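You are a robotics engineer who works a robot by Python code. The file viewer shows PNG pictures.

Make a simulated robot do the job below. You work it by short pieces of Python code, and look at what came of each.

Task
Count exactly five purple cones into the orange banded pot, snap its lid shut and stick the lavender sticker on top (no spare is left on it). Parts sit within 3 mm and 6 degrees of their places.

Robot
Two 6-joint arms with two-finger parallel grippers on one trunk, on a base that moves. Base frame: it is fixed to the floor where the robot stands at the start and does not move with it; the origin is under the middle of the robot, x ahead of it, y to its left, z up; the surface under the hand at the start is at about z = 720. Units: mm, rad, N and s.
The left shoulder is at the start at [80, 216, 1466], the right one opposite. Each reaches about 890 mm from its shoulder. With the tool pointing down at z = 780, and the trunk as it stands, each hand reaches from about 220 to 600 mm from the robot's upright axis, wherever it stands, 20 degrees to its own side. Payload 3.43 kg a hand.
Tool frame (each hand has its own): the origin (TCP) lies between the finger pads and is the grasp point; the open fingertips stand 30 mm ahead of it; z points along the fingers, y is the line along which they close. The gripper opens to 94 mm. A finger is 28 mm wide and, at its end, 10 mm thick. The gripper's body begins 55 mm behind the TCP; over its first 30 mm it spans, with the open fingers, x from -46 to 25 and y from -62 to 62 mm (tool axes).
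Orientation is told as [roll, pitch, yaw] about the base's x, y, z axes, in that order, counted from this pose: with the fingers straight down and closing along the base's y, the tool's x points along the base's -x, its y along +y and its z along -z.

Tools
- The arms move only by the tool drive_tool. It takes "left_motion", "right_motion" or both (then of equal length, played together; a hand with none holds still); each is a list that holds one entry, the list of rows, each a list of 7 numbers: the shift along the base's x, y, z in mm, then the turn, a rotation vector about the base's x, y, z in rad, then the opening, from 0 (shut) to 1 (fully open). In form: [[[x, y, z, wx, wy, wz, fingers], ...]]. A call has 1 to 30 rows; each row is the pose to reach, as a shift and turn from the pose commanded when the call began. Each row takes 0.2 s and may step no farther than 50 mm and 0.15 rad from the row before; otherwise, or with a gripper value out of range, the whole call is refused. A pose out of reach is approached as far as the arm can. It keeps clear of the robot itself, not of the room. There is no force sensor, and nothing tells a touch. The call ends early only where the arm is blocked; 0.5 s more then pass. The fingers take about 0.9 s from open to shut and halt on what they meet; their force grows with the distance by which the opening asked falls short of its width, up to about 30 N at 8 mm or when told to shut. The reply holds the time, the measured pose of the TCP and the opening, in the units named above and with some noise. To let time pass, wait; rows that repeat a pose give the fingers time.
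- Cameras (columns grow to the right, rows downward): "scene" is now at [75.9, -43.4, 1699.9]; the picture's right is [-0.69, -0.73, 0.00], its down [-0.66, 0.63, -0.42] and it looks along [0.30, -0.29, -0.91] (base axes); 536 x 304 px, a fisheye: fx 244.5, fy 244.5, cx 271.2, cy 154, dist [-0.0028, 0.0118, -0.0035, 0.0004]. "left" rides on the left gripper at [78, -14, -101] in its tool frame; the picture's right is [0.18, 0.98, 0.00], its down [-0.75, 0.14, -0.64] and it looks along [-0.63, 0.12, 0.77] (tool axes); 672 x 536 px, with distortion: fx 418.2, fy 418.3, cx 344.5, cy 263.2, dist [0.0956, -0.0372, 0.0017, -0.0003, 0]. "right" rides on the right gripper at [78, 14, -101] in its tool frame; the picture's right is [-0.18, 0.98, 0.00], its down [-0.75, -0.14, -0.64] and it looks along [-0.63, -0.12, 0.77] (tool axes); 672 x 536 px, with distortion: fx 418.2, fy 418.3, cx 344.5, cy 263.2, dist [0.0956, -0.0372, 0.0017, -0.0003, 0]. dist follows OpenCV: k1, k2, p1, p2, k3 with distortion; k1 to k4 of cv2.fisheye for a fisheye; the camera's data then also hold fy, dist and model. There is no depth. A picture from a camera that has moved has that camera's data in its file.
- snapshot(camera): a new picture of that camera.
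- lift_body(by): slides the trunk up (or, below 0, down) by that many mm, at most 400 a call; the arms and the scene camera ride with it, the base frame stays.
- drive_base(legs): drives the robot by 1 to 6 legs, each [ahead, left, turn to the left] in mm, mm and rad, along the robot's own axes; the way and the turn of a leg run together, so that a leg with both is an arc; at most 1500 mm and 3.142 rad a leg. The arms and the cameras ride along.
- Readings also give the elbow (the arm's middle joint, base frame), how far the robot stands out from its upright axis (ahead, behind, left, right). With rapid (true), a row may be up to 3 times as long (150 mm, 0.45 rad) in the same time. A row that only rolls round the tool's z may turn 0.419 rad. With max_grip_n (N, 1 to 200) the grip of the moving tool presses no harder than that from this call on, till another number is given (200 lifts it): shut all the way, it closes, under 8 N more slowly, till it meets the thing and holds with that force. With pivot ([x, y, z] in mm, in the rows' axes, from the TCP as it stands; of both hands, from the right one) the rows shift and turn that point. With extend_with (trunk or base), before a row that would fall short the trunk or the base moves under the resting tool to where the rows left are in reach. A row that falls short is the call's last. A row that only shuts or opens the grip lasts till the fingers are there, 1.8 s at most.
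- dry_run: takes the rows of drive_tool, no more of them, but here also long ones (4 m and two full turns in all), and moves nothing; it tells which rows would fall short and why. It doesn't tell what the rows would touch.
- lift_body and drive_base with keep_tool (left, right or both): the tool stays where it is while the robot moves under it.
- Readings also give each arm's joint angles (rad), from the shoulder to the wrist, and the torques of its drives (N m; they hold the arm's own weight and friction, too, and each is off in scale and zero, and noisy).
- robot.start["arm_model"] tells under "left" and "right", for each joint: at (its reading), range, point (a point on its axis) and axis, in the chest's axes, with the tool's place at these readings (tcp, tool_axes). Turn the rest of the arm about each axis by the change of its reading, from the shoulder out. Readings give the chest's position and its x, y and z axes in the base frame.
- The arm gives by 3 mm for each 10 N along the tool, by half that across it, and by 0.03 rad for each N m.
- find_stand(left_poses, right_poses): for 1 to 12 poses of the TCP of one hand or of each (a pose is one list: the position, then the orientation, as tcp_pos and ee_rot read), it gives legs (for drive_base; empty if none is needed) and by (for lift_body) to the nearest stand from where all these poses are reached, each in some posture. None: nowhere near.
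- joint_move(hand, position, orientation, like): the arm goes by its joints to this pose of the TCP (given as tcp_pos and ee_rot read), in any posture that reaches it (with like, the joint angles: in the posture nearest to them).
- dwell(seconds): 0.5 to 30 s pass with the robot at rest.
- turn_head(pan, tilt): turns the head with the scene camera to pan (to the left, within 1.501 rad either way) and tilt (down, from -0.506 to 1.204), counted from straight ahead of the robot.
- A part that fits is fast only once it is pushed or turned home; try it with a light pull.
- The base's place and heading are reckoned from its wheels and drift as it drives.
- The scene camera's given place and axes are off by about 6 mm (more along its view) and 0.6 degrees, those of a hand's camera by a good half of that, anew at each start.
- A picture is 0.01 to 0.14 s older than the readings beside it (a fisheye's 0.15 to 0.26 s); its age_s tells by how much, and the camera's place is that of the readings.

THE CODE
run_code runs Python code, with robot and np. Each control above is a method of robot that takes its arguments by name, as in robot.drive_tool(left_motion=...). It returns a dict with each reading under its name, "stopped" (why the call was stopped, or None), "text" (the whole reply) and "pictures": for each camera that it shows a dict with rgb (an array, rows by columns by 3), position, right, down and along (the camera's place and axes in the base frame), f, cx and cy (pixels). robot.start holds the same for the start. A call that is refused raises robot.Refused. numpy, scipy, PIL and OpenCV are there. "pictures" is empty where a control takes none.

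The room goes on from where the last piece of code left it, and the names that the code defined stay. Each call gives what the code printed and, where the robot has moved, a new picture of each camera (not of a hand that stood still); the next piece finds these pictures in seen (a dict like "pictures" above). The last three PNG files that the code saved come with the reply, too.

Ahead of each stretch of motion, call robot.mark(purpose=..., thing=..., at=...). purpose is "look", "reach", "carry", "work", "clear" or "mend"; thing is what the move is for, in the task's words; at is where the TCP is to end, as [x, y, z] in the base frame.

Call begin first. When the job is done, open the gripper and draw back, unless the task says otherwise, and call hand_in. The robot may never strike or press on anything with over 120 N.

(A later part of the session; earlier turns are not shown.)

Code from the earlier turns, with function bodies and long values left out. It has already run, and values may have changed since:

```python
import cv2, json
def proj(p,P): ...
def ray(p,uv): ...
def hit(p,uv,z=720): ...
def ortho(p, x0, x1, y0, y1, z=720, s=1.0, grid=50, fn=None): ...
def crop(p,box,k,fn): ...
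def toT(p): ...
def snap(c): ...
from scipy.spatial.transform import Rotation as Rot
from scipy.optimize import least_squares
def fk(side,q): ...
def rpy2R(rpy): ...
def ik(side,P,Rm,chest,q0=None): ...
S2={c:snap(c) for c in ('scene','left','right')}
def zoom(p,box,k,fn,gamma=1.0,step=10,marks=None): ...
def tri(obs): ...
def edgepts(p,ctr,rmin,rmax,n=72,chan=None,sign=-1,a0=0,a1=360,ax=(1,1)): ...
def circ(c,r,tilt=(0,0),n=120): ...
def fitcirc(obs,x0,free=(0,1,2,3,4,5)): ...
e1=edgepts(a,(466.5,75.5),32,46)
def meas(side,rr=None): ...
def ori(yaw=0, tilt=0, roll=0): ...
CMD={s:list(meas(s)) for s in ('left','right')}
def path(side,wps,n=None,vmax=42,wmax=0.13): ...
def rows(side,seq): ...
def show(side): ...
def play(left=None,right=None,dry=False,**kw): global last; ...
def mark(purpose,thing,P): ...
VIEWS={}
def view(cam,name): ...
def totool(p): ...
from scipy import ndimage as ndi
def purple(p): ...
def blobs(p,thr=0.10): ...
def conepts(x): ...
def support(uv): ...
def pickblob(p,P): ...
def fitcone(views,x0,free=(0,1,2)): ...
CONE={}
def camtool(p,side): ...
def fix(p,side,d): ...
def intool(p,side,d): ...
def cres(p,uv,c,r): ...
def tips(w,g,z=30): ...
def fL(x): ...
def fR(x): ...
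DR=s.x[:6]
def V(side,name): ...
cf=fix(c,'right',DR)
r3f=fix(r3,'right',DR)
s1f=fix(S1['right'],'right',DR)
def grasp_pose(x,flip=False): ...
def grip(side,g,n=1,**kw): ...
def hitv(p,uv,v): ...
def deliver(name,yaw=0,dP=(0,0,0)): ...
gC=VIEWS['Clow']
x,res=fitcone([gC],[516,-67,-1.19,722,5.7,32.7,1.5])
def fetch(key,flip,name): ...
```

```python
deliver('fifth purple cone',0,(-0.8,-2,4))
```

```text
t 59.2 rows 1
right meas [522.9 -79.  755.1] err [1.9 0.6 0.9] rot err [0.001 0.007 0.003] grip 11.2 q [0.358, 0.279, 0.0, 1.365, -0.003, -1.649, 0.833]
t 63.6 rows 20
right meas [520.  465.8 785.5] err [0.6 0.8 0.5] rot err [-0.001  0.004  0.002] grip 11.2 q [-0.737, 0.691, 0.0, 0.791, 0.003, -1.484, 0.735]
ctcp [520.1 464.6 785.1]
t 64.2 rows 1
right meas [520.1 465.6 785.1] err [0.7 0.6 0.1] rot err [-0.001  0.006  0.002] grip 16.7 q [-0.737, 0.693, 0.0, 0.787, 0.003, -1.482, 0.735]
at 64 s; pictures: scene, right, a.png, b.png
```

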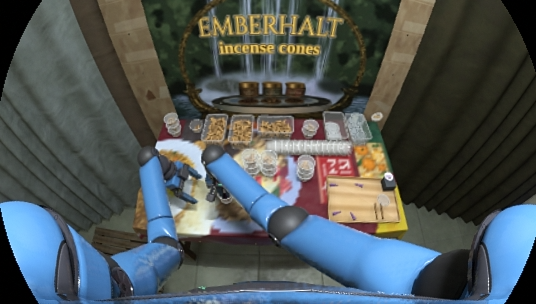

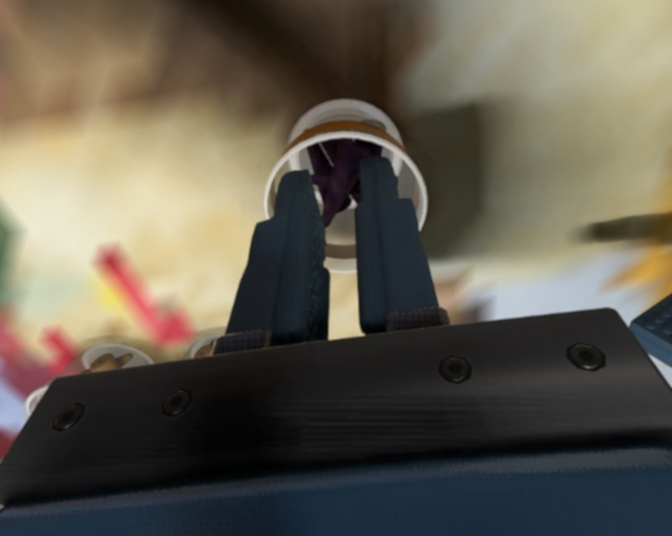

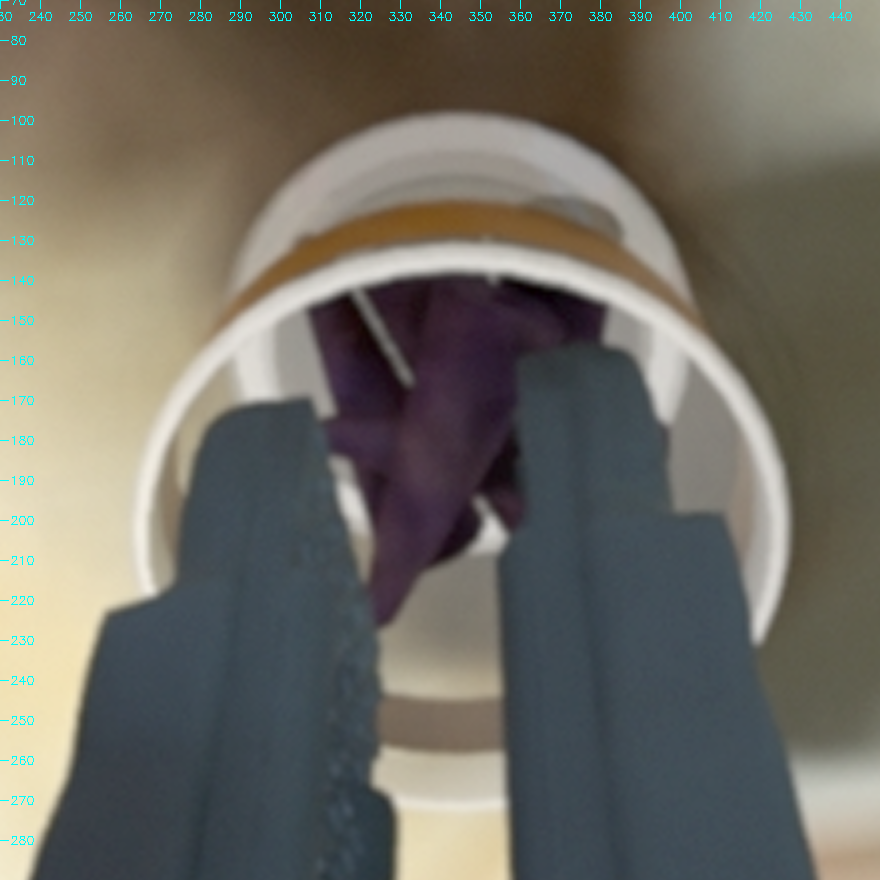

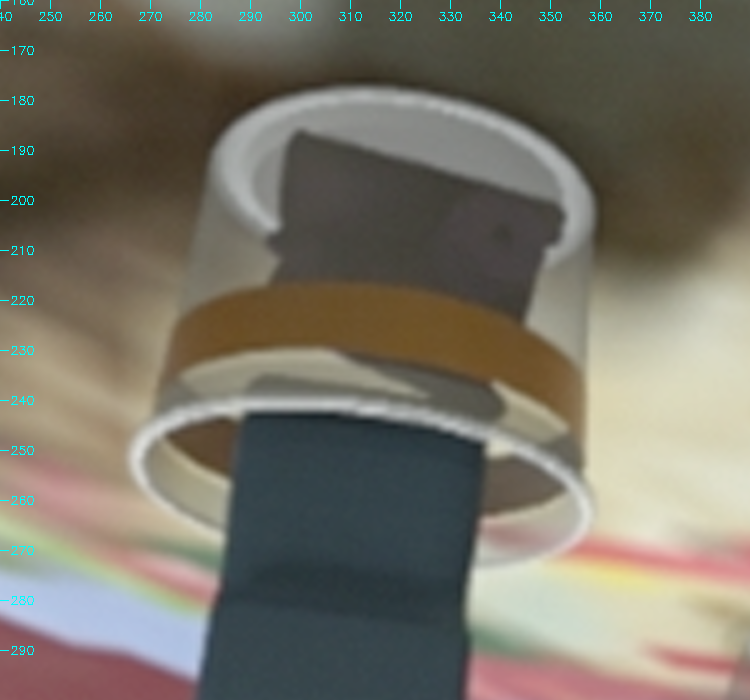

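```python
b=VIEWS['fifth purple coneout'];l=VIEWS['fifth purple coneoutl']
print('top cone tip',tri([(b,(325,223)),(l,(339,240))]))
s2f=fix(S2['right'],'right',DR)
e3=edgepts(r3f,(338,170),48,62,ax=(1,0.84))
print(fitcirc([(s1f,e1),(r3f,e3)],[500,-160,730,29,0.1,0.13]))
gC=VIEWS['Clow'];zoom(gC,(0,270,110,420),8,'a.png',0.7)
zoom(cf,(150,240,230,330),10,'b.png',0.7)
zoom(b,(560,180,672,400),4,'c.png',0.7)
```

```text
top cone tip (array([537.4, 454.5, 741.2]), [[0.0, -1.3], [0.6, 0.6]])
(array([ 500.4675009 , -158.42752559,  726.03213044,   29.28630274,    0.08584833,    0.12478403]), np.float64(0.23641066129466992))
at 64 s; pictures: a.png, b.png, c.png
```

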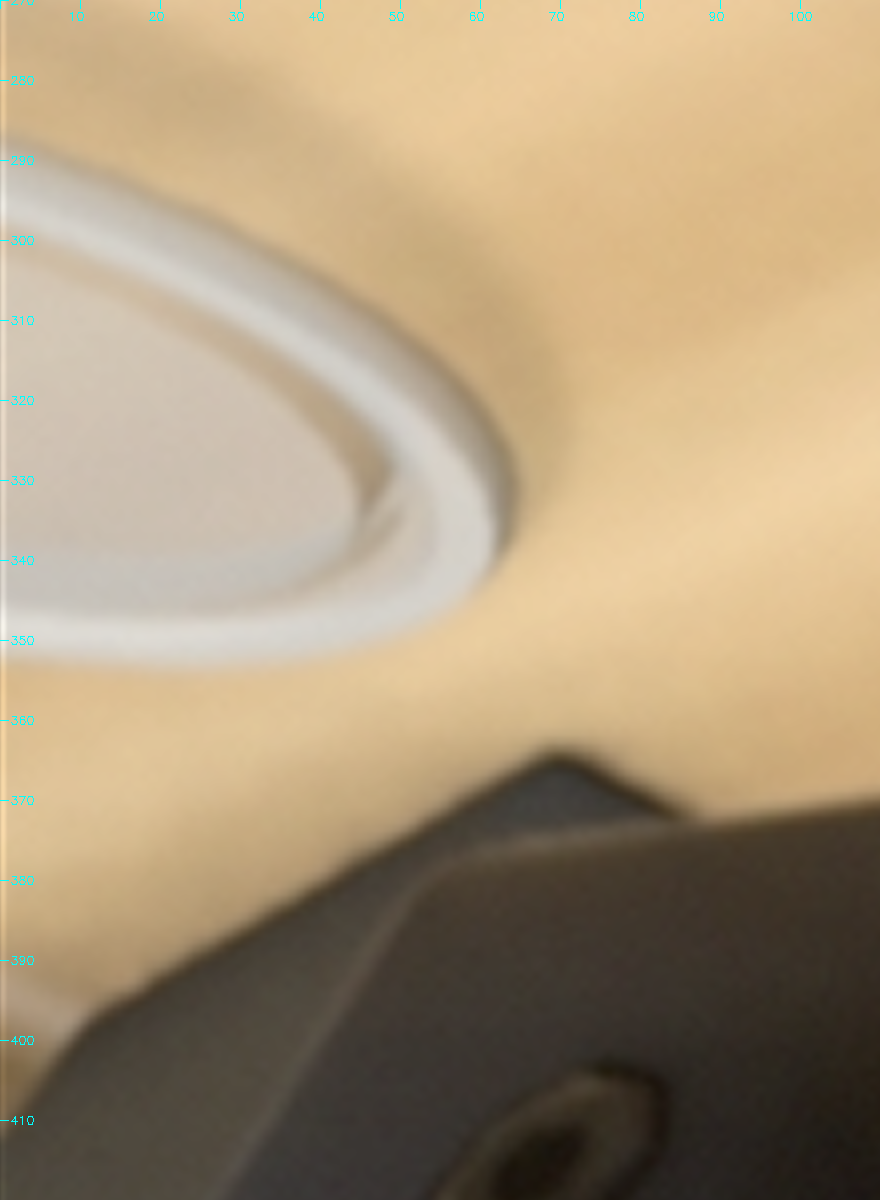

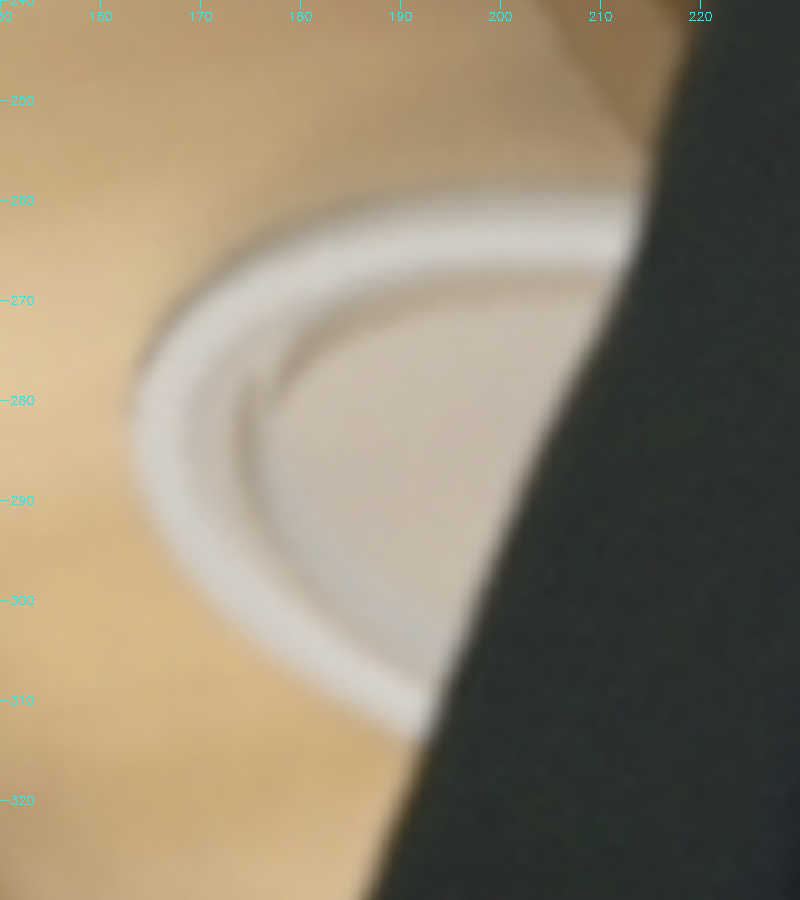

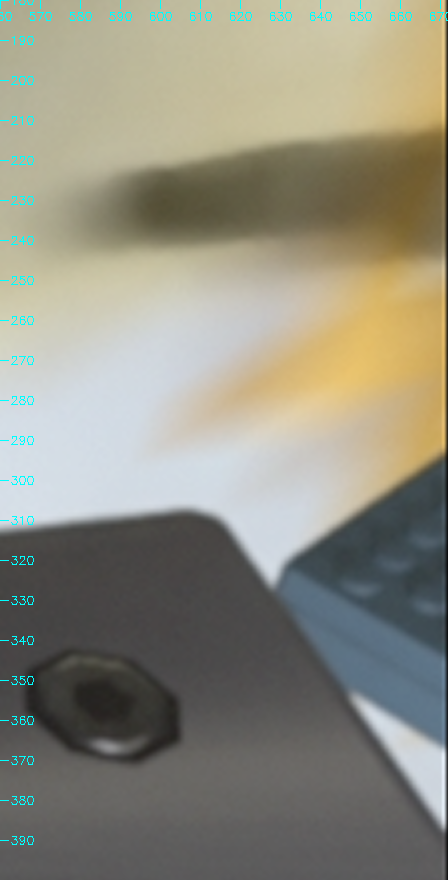

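```python
Rl=ori(-36,-9);nl=-Rl[:,2];print(nl.round(3))
LID=np.array([500,-158.5,729.])
Pg=LID+nl*27;Pp=Pg+nl*38
here=CMD['right'][0]
s=path('right',[(np.r_[here[:2],811],None,None,1.3),((515,410,824),ori(-3),None,1.6),(Pp+[0,80,26],ori(-32,-7),70),(Pp,Rl,70,2.0)])
mark('reach','lid',Pp)
play(right=s)
c=V('right','lidpre');l=V('left','potfull');print(c['ctcp'])
zoom(c,(240,50,440,230),6,'a.png',0.8);zoom(l,(240,160,390,300),5,'b.png',0.7)
```

```text
[ 0.127 -0.092  0.988]
t 68.9 rows 19
right meas [ 508.  -164.5  793.1] err [-0.2 -0.  -0.1] rot err [-0.006 -0.001 -0.001] grip 70.0 q [0.541, 0.45, 0.0, 1.222, 0.01, -1.826, 0.089]
[ 508.78938211 -165.02711384  793.00386975]
at 69 s; pictures: scene, right, a.png, b.png
```

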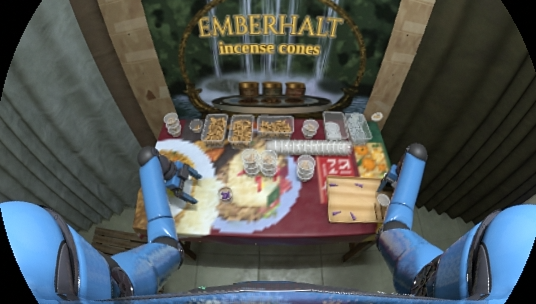

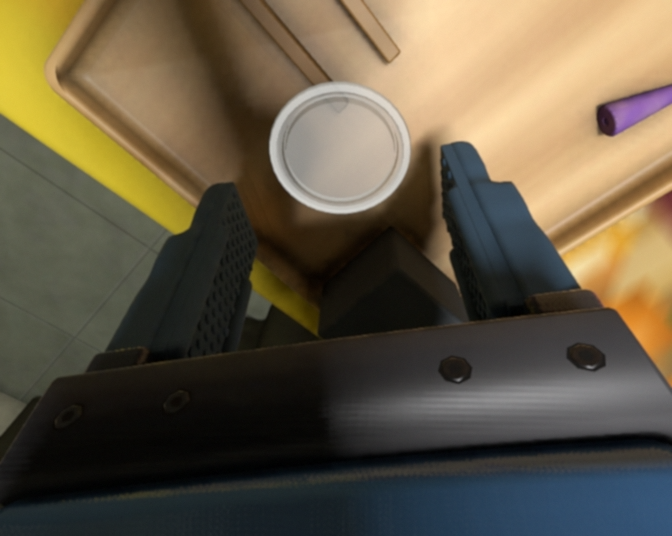

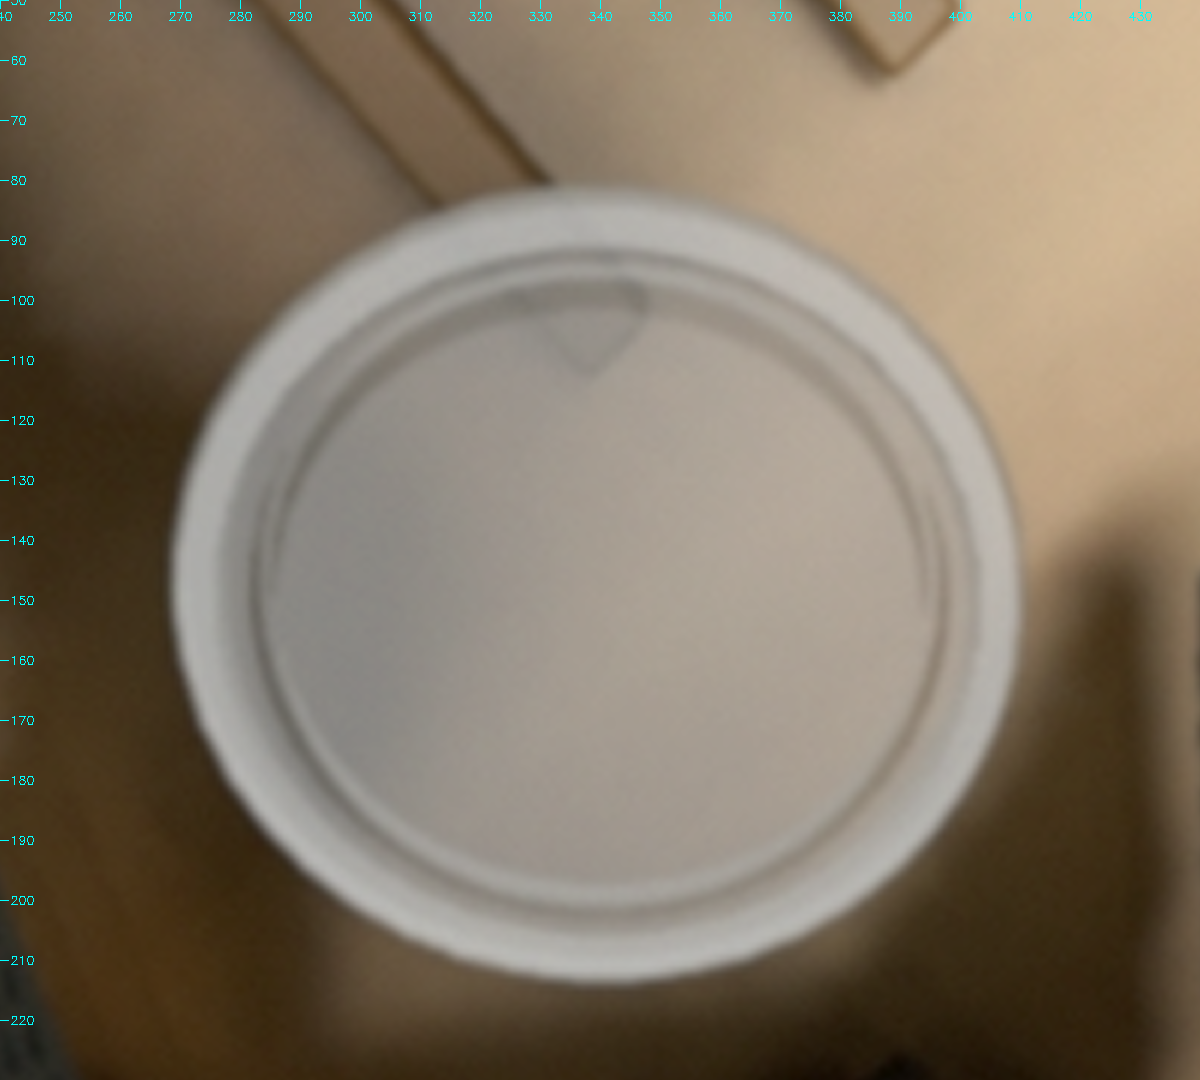

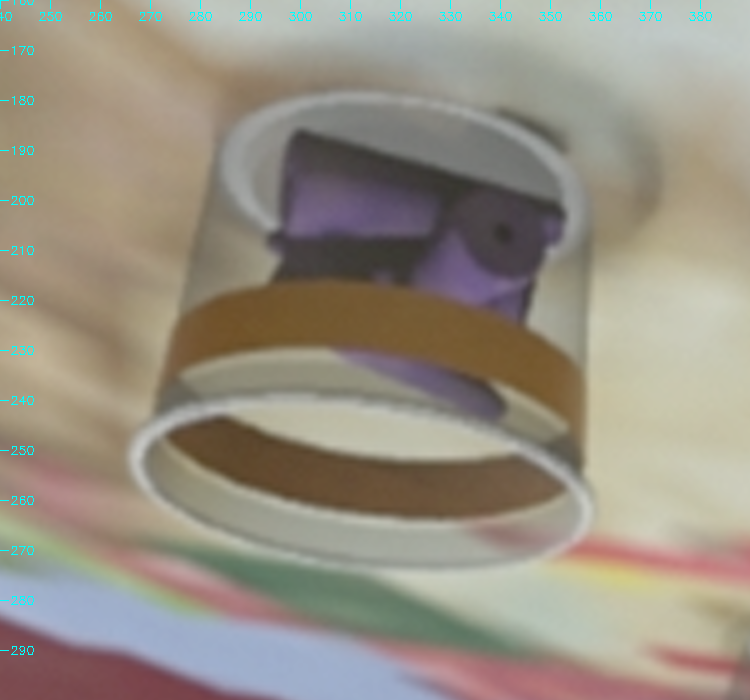

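```python
def lidpts(x):
    c=x[:3];R=Rot.from_rotvec([x[4],x[5],0]).as_matrix();n=R[:,2]
    return np.vstack([circ(c+n*x[6]/2,x[3],x[4:6],240),circ(c-n*x[6]/2,x[3],x[4:6],240)])
def hulldist(pts2,uv):
    pts2=pts2[np.isfinite(pts2).all(1)]
    h=cv2.convexHull(pts2.astype(np.float32),returnPoints=False).ravel();A=pts2[h];B=np.roll(A,-1,0);t=B-A;t/=np.linalg.norm(t,axis=1,keepdims=True)
    n=np.c_[t[:,1],-t[:,0]];n*=np.sign(((A-A.mean(0))*n).sum(1))[:,None]
    return (uv@n.T-(A*n).sum(1)).max(1)
e4=edgepts(c,(339.5,147.5),64,77,ax=(1,0.94))
eC=np.array([(0,286.5),(20,293.5),(40,305),(55,317),(63,327),(64.3,333),(62,340),(55,346),(40,351.7),(20,353.6),(0,352.2)])
eP=np.array([(213,258.8),(200,258.4),(185,260.5),(172,267),(164.5,276),(162.7,284),(165,293),(172,302),(182,309.5),(192,314.6)])
obs=[(r3f,e3),(c,e4),(gC,eC),(cf,eP)]
def f(x):
    P=lidpts(x[:7]);r=[]
    for i,(p,e) in enumerate(obs):
        q=dict(p);q['position']=p['position']+x[7+3*i:10+3*i]
        r.append(hulldist(proj(q,P),e)/0.4*(1 if len(e)<30 else 0.6))
    r.append(x[7:]/0.6);return np.concatenate(r)
s=least_squares(f,np.r_[500,-158.5,729,29,0.09,0.125,3,np.zeros(12)],loss='soft_l1',diff_step=1e-5);print(s.x.round(3),np.sqrt(np.mean(s.fun**2)))
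XL=s.x[:7].copy();XLc=XL[:3]-s.x[10:13];print(XLc,np.degrees(np.hypot(*XL[4:6])),np.degrees(np.arctan2(-XL[4],XL[5])))
print('rail end',tri([(r3f,(406,143.8)),(c,(389,61.5))]))
zoom(c,(240,50,440,230),6,'a.png',0.8,marks=[proj(c,lidpts(np.r_[XLc,XL[3:]])[::3])])
```

```text
[ 499.977 -158.477  728.796   29.115    0.114    0.14     1.454    0.695   -0.292    0.523    0.159    1.492    0.123   -0.462   -0.023   -0.582
   -0.265   -0.303   -0.099] 0.7454148087967427
[ 499.81824677 -159.9689563   728.67248698] 10.322689357261103 -39.10361202776631
rail end (array([ 489.3, -121.3,  727. ]), [[-1.0, 0.5], [0.8, -1.5]])
at 69 s; pictures: a.png
```

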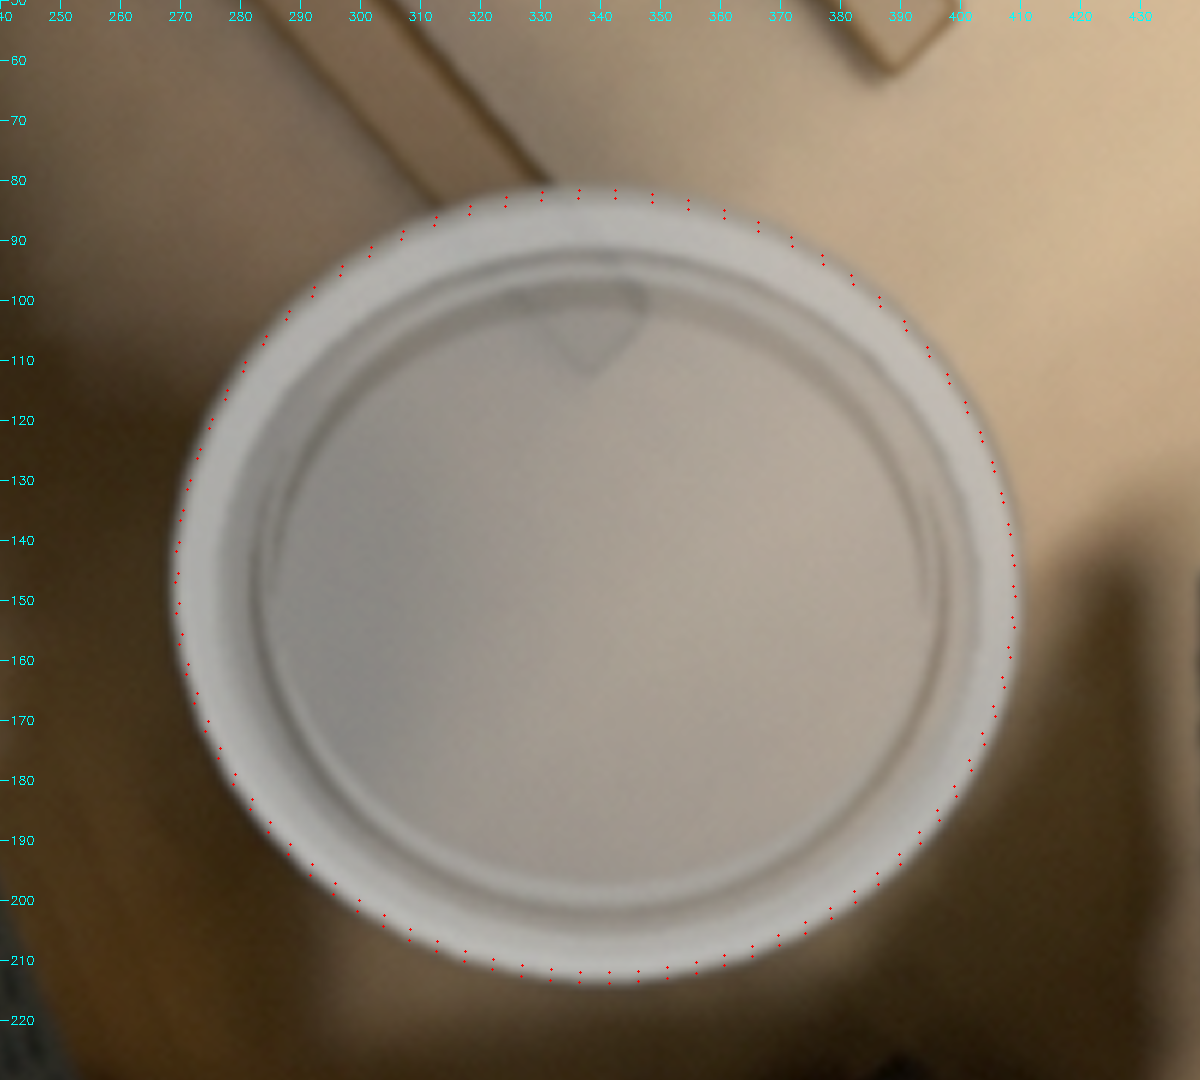

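```python
Rl=ori(-38.5,-10);nl=-Rl[:,2]
LID=np.array([499.9,-159.2,728.7]);Pg=LID+nl*26.8
mark('reach','lid',Pg)
play(right=path('right',[(Pg+nl*8,Rl,67,1.5),(Pg,Rl,67,1.2)]))
c=V('right','lidlow');print(c['ctcp'].round(1),Pg.round(1))
zoom(c,(200,90,480,300),5,'a.png',0.8,marks=[proj(c,circ(LID,29.3,XL[4:6],40))])
```

```text
t 70.2 rows 5
right meas [ 504.4 -161.3  756.5] err [0.9 0.8 1.4] rot err [-0.004  0.004 -0.001] grip 67.0 q [0.545, 0.456, 0.0, 1.093, 0.017, -1.721, 0.131]
[ 504.8 -160.8  755.4] [ 503.5 -162.1  755.1]
at 70 s; pictures: scene, right, a.png
```

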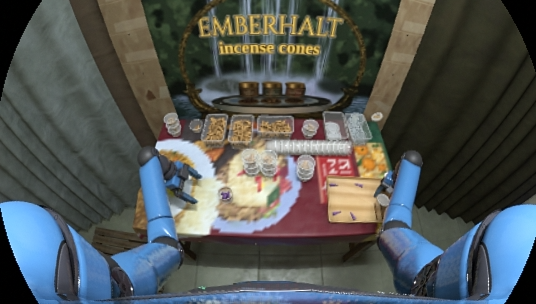

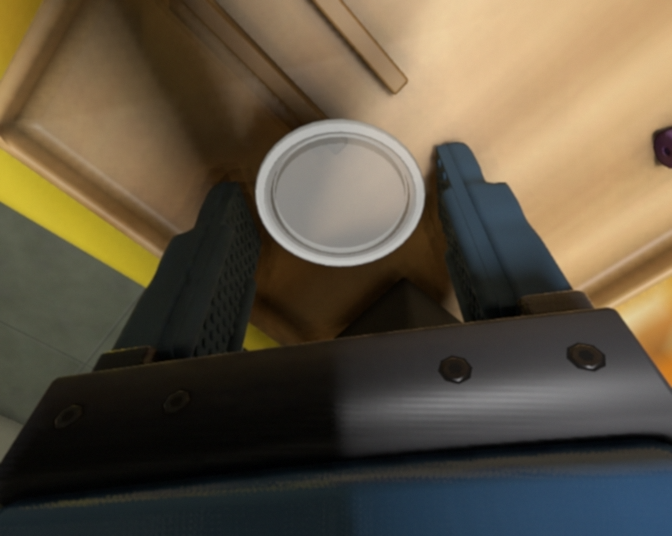

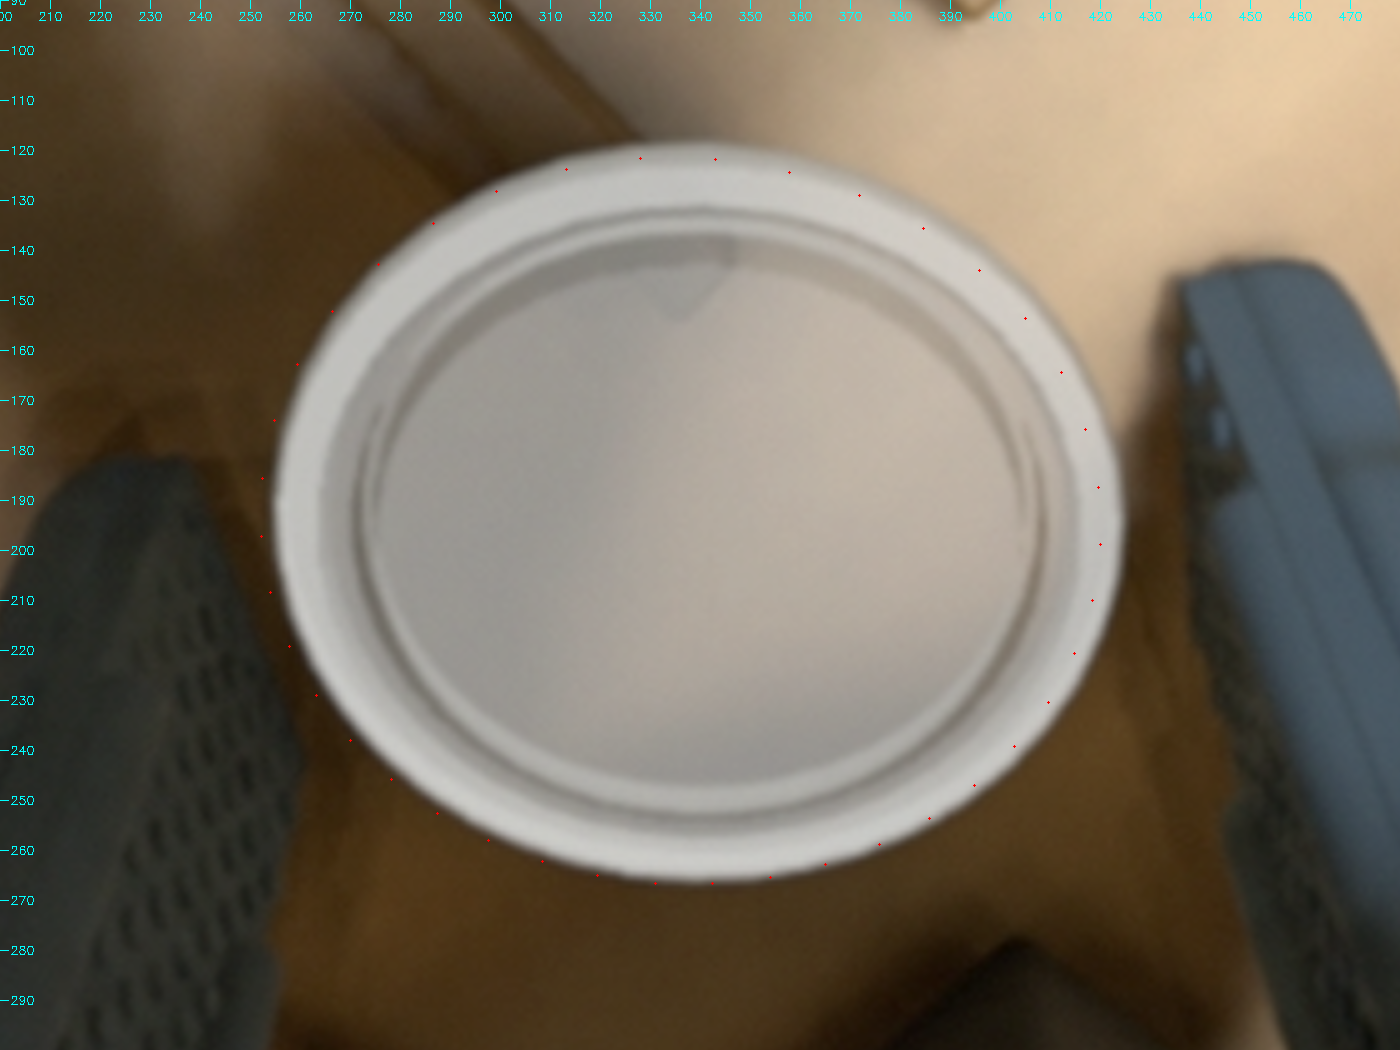

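```python
def lid_in_tool(p,ctr=(339.5,192.5),R=29.3,th=2.0,skip=True):
    e=edgepts(p,ctr,78,92,ax=(1,0.875),chan=lambda g:g[...,2])
    q=intool(p,'right',DR)
    def f(x): return hulldist(proj(q,lidpts(np.r_[x[:3],R,x[3:5],th])),e)/0.4
    s=least_squares(f,[0.01,0.01,27,0.001,0.001],loss='cauchy',x_scale=[1,1,1,.05,.05]);return s.x.round(3),np.median(np.abs(s.fun)).round(2),e
print(lid_in_tool(c)[:2])
grip('right',0,max_grip_n=15)
c=V('right','lidgrip');x,res,e=lid_in_tool(c);print(x,res)
zoom(c,(200,90,480,300),5,'a.png',0.8,marks=[e])
```

```text
(array([ 0.275, -0.544, 27.783, -0.022,  0.021]), np.float64(0.4))
t 71.3 rows 1
right meas [ 504.7 -161.1  756.3] err [1.1 1.  1.2] rot err [-0.003  0.003 -0.001] grip 58.0 q [0.545, 0.457, 0.0, 1.091, 0.019, -1.721, 0.129]
[ 0.506 -0.161 27.298 -0.019  0.025] 0.23
at 71 s; pictures: scene, right, a.png
```

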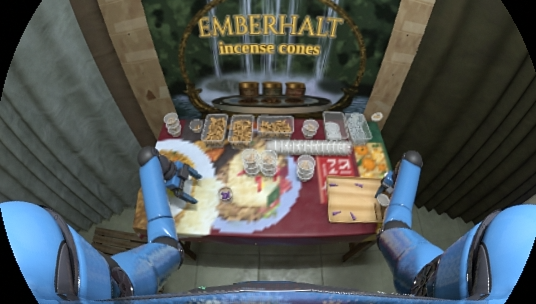

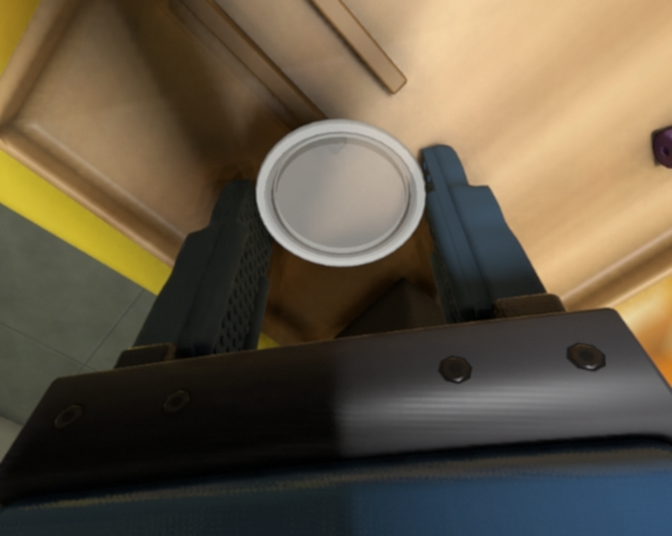

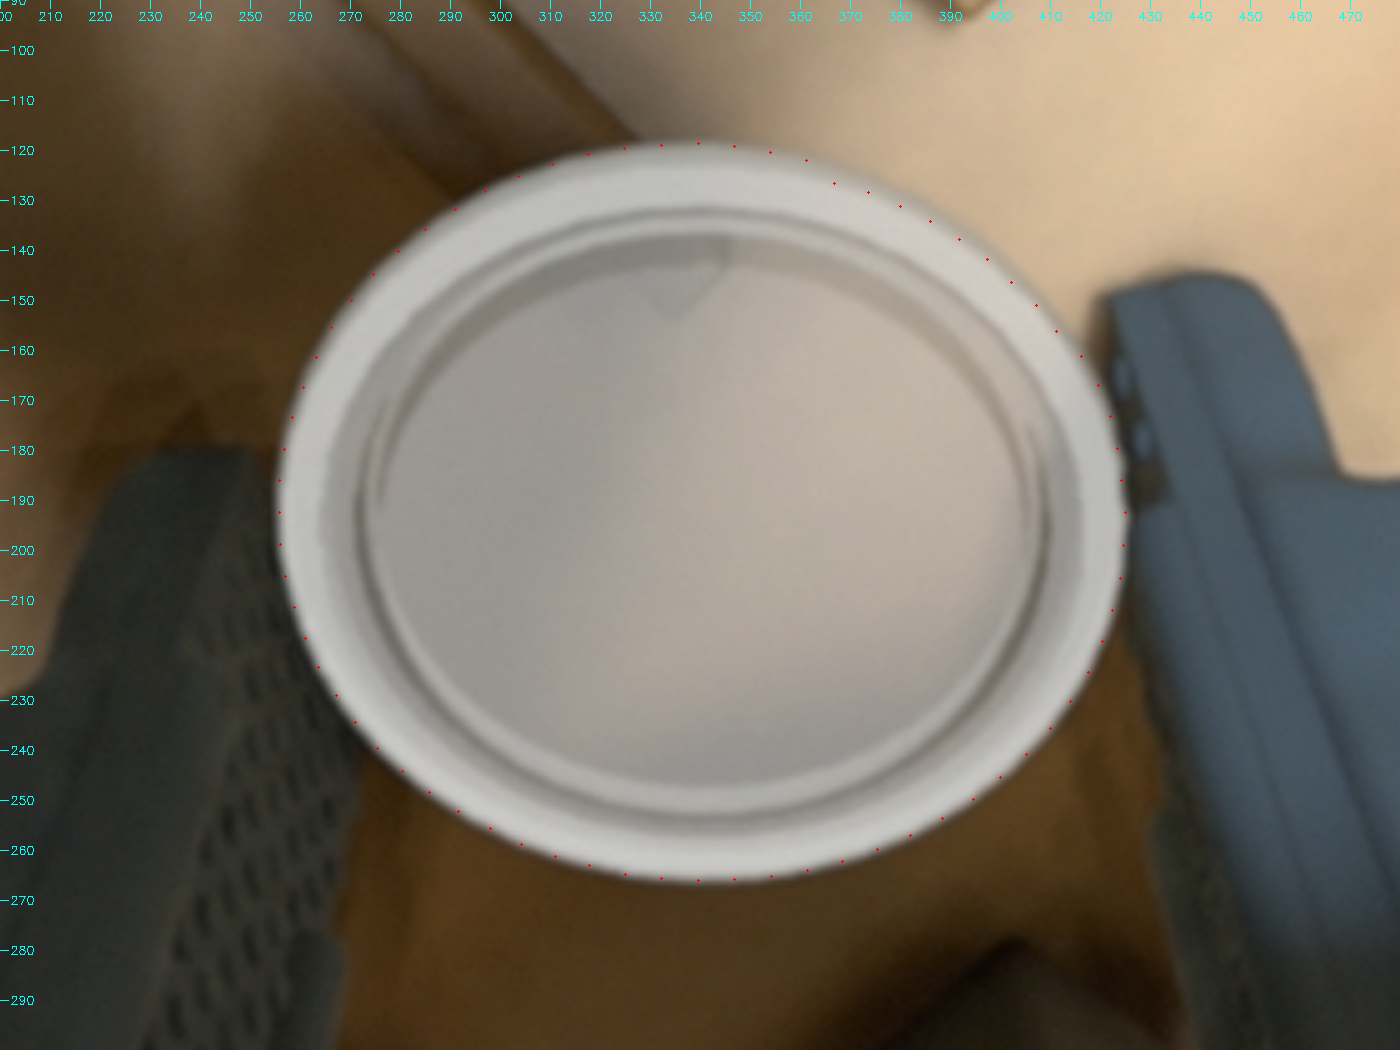

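```python
here=CMD['right'][0];D=np.array([521.3,466.8,803])
s=path('right',[(here+nl*24,None,None,1.3),((500,-90,820),ori(-32,-7),None,1.6),((515,410,826),ori(-2),None),(D+[0,0,9],ori(0),None,2.0),(D,ori(0),None,1.0)])
mark('carry','lid',D)
play(right=s)
c=V('right','lid1');l=V('left','lid1l');print(c['ctcp'].round(1))
x,res,e=lid_in_tool(c);print(x,res)
zoom(c,(220,80,460,290),5,'a.png',0.8);zoom(l,(240,160,390,330),7,'b.png',0.8)
```

```text
t 76.0 rows 21
right meas [521.7 468.6 803.9] err [0.4 1.8 0.9] rot err [-0.004 -0.     0.001] grip 58.0 q [-0.74, 0.686, 0.0, 0.857, -0.002, -1.546, 0.738]
[521.9 467.8 803.7]
[-0.393 -0.215 27.577 -0.018  0.067] 0.55
at 76 s; pictures: scene, right, a.png, b.png
```

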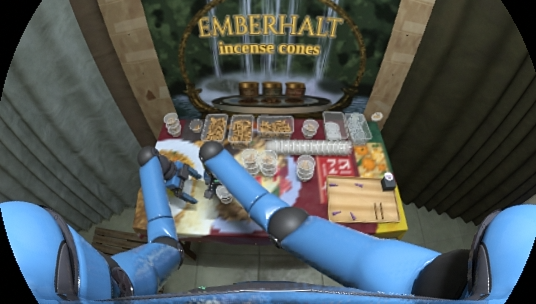

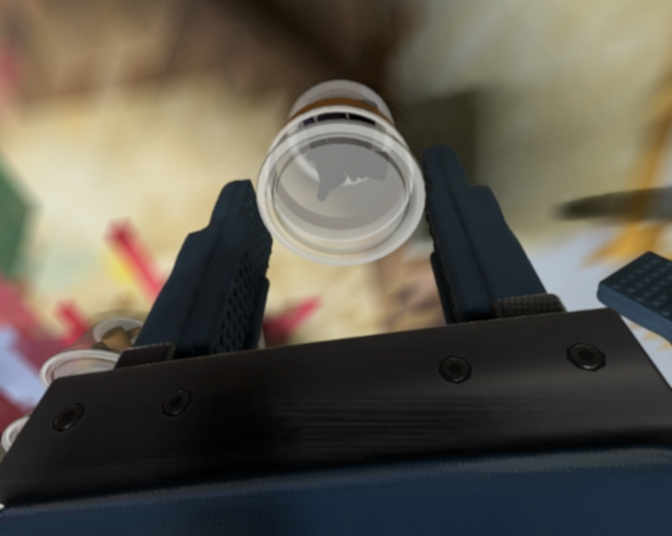

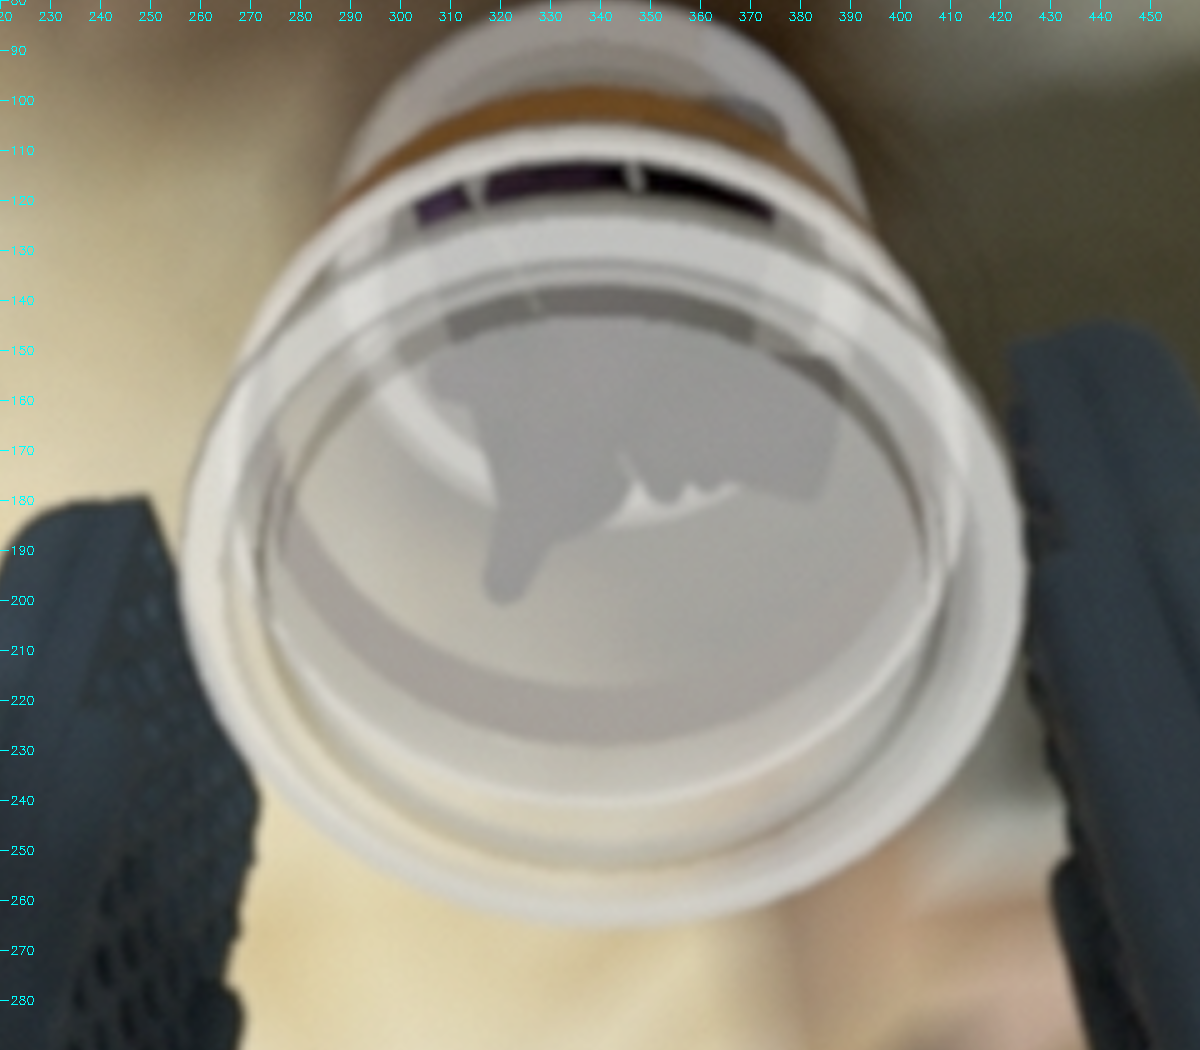

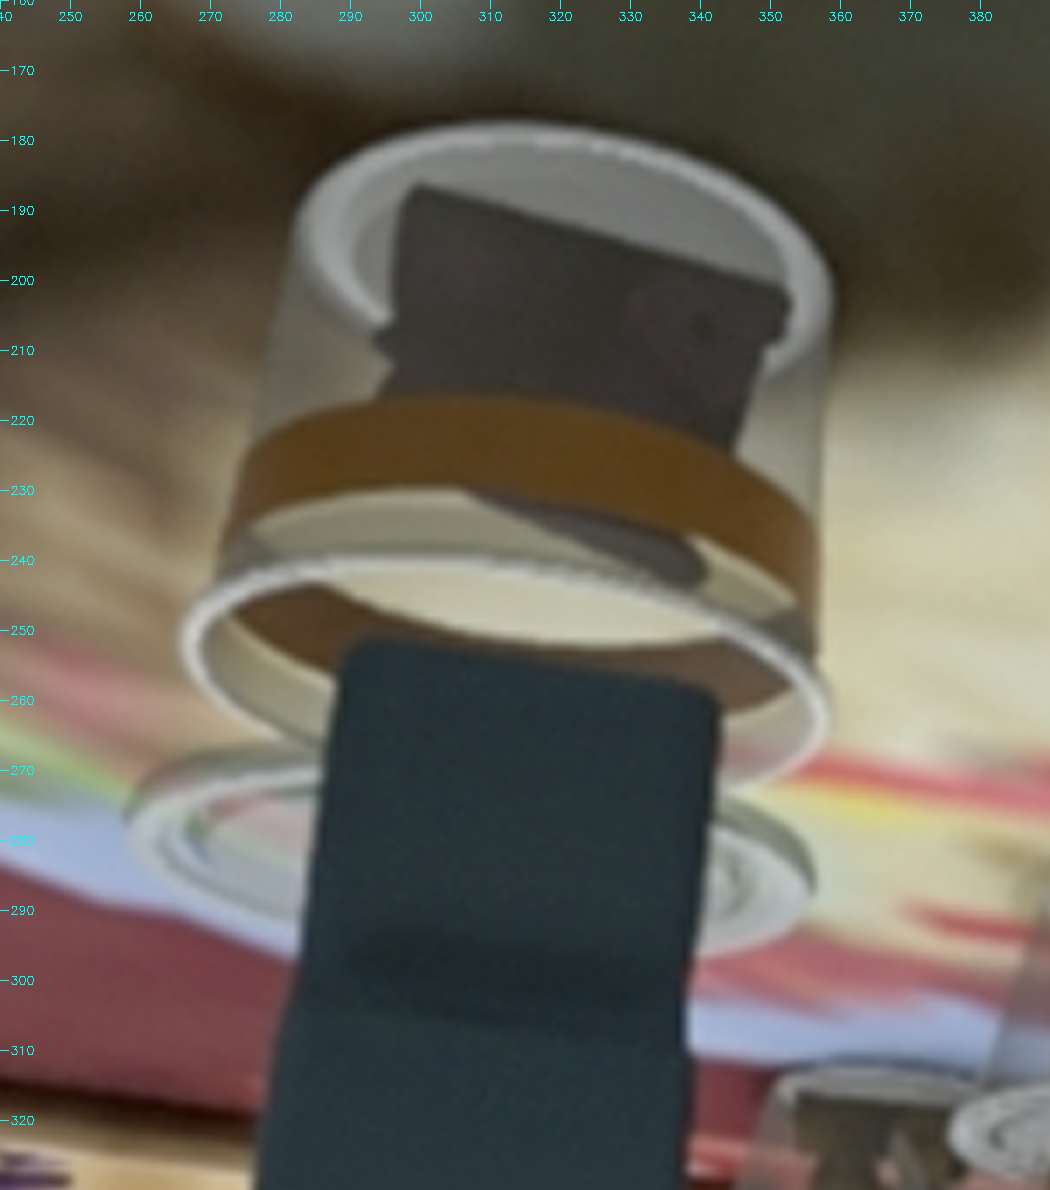

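```python
def ridge(p,uv,w=2.5):
    # snap guessed points of a closed bright curve to the ridge along the normal
    g=cv2.GaussianBlur(p['rgb'].astype(np.float32)[...,2],(0,0),0.8);out=[]
    t=np.roll(uv,-1,0)-np.roll(uv,1,0);t/=np.linalg.norm(t,axis=1,keepdims=True);n=np.c_[t[:,1],-t[:,0]]
    ss=np.arange(-w,w,0.1)
    for q,m in zip(uv,n):
        v=ndi.map_coordinates(g,[q[1]+ss*m[1],q[0]+ss*m[0]],order=3);out.append(q+ss[np.argmax(v)]*m)
    return np.array(out)
lidL=np.array([(285,266.3),(275,267),(266,269),(260,273),(257.5,277.5),(259.5,282.5),(265,287),(272,290.7),(282,294),(343,273.5),(350,277),(355,281.5),(356.8,286),(355,291),(349,294.8),(341,296.5)])
potL=np.array([(267,252),(270,246.5),(280,241.8),(290,240),(300,239.7),(310,240.3),(320,241.8),(330,244.3),(340,248),(350,253.3),(355,257.8),(357.3,263),(354,268),(345,272),(275,261.7),(269,256.5)])
potR=np.array([(339,108.5),(320,110.5),(303,117),(288,128),(275,143),(267.5,165),(360,111),(378,118.5),(393,129.5),(406,145),(411.5,170),(409,190),(395,215),(370,233),(340,240),(310,234),(285,218)])
lidR=np.array([(340,118),(320,119.7),(300,126),(280,140),(266,157),(258,175),(255.7,193),(258.5,212),(268,231),(284,247),(305,259.5),(325,264.5),(342,265.7),(365,263),(388,253.5),(407,238),(420,218),(425.3,195),(422,173),(412,153),(396,136.5),(378,125.5),(360,119.7)])
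def joint(c,l,potR,potL,lidR,lidL):
    def f(x):
        pc=x[:3];q=dict(l);q['position']=l['position']+x[11:14]
        P=lidpts(x[4:11])
        return np.r_[cres(c,potR,pc,x[3])/0.6,cres(q,potL,pc,x[3])/0.4,hulldist(proj(c,P),lidR)/0.4,hulldist(proj(q,P),lidL)/0.4,x[11:14]/2.5,(x[7]-29.3)/0.3]
    s=least_squares(f,[521.5,466.3,762,27.3,521.5,467,776,29.3,0.001,0.001,2.5,0.01,0.01,0.01],loss='soft_l1');return s.x,np.sqrt(np.mean(s.fun**2))
x,res=joint(c,l,potR,potL,lidR,lidL);print('pot',x[:4].round(2),'lid',x[4:11].round(3),'camL',x[11:].round(1),res);print('lid-pot',(x[4:7]-x[:3]).round(2))
XJ=x
q=dict(l);q['position']=l['position']+x[11:14]
zoom(c,(220,80,460,290),5,'a.png',0.8,marks=[proj(c,circ(x[:3],x[3],n=60)),proj(c,lidpts(x[4:11])[::4])]);zoom(l,(240,220,390,310),8,'b.png',0.8,marks=[proj(q,circ(x[:3],x[3],n=60)),proj(q,lidpts(x[4:11])[::4])])
```

```text
pot [521.8  467.   760.71  27.4 ] lid [520.808 467.806 777.233  29.253  -0.003   0.024   1.348] camL [ 1.2 -0.1 -0.9] 0.8925829034389414
lid-pot [-1.    0.8  16.52]
at 76 s; pictures: a.png, b.png
```

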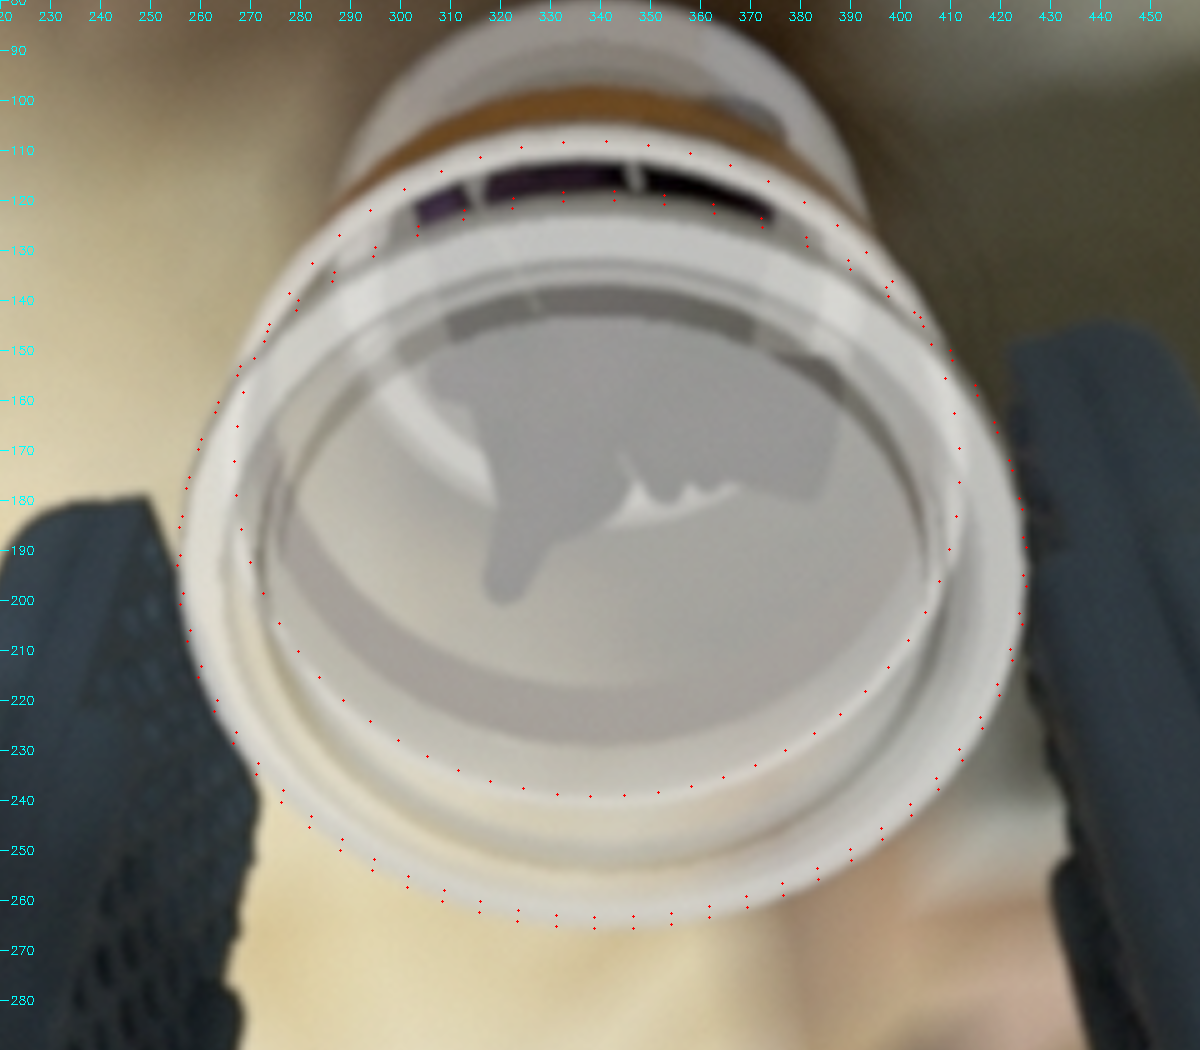

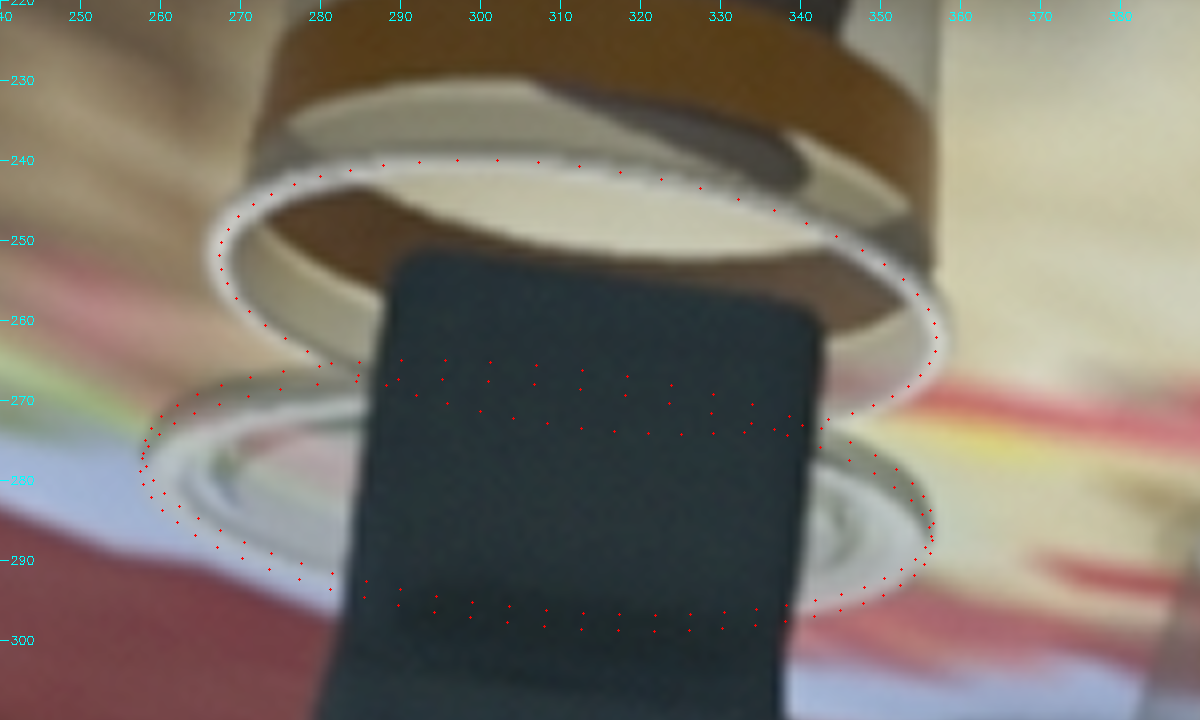

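```python
D=CMD['right'][0]+np.array([0.45,-0.8,-12.0])
mark('carry','lid',D)
play(right=path('right',[(D,ori(0,1.3),None,1.0)]))
c=V('right','lid2');l=V('left','lid2l');print(c['ctcp'].round(1))
zoom(c,(220,80,460,290),5,'a.png',0.8);zoom(l,(240,200,390,310),8,'b.png',0.8)
```

```text
t 76.8 rows 3
right meas [521.4 465.8 792.4] err [-0.3 -0.2  1.4] rot err [-0.003  0.001  0.001] grip 58.0 q [-0.744, 0.677, 0.0, 0.838, -0.016, -1.501, 0.742]
[521.2 467.2 791.3]
at 77 s; pictures: scene, right, a.png, b.png
```

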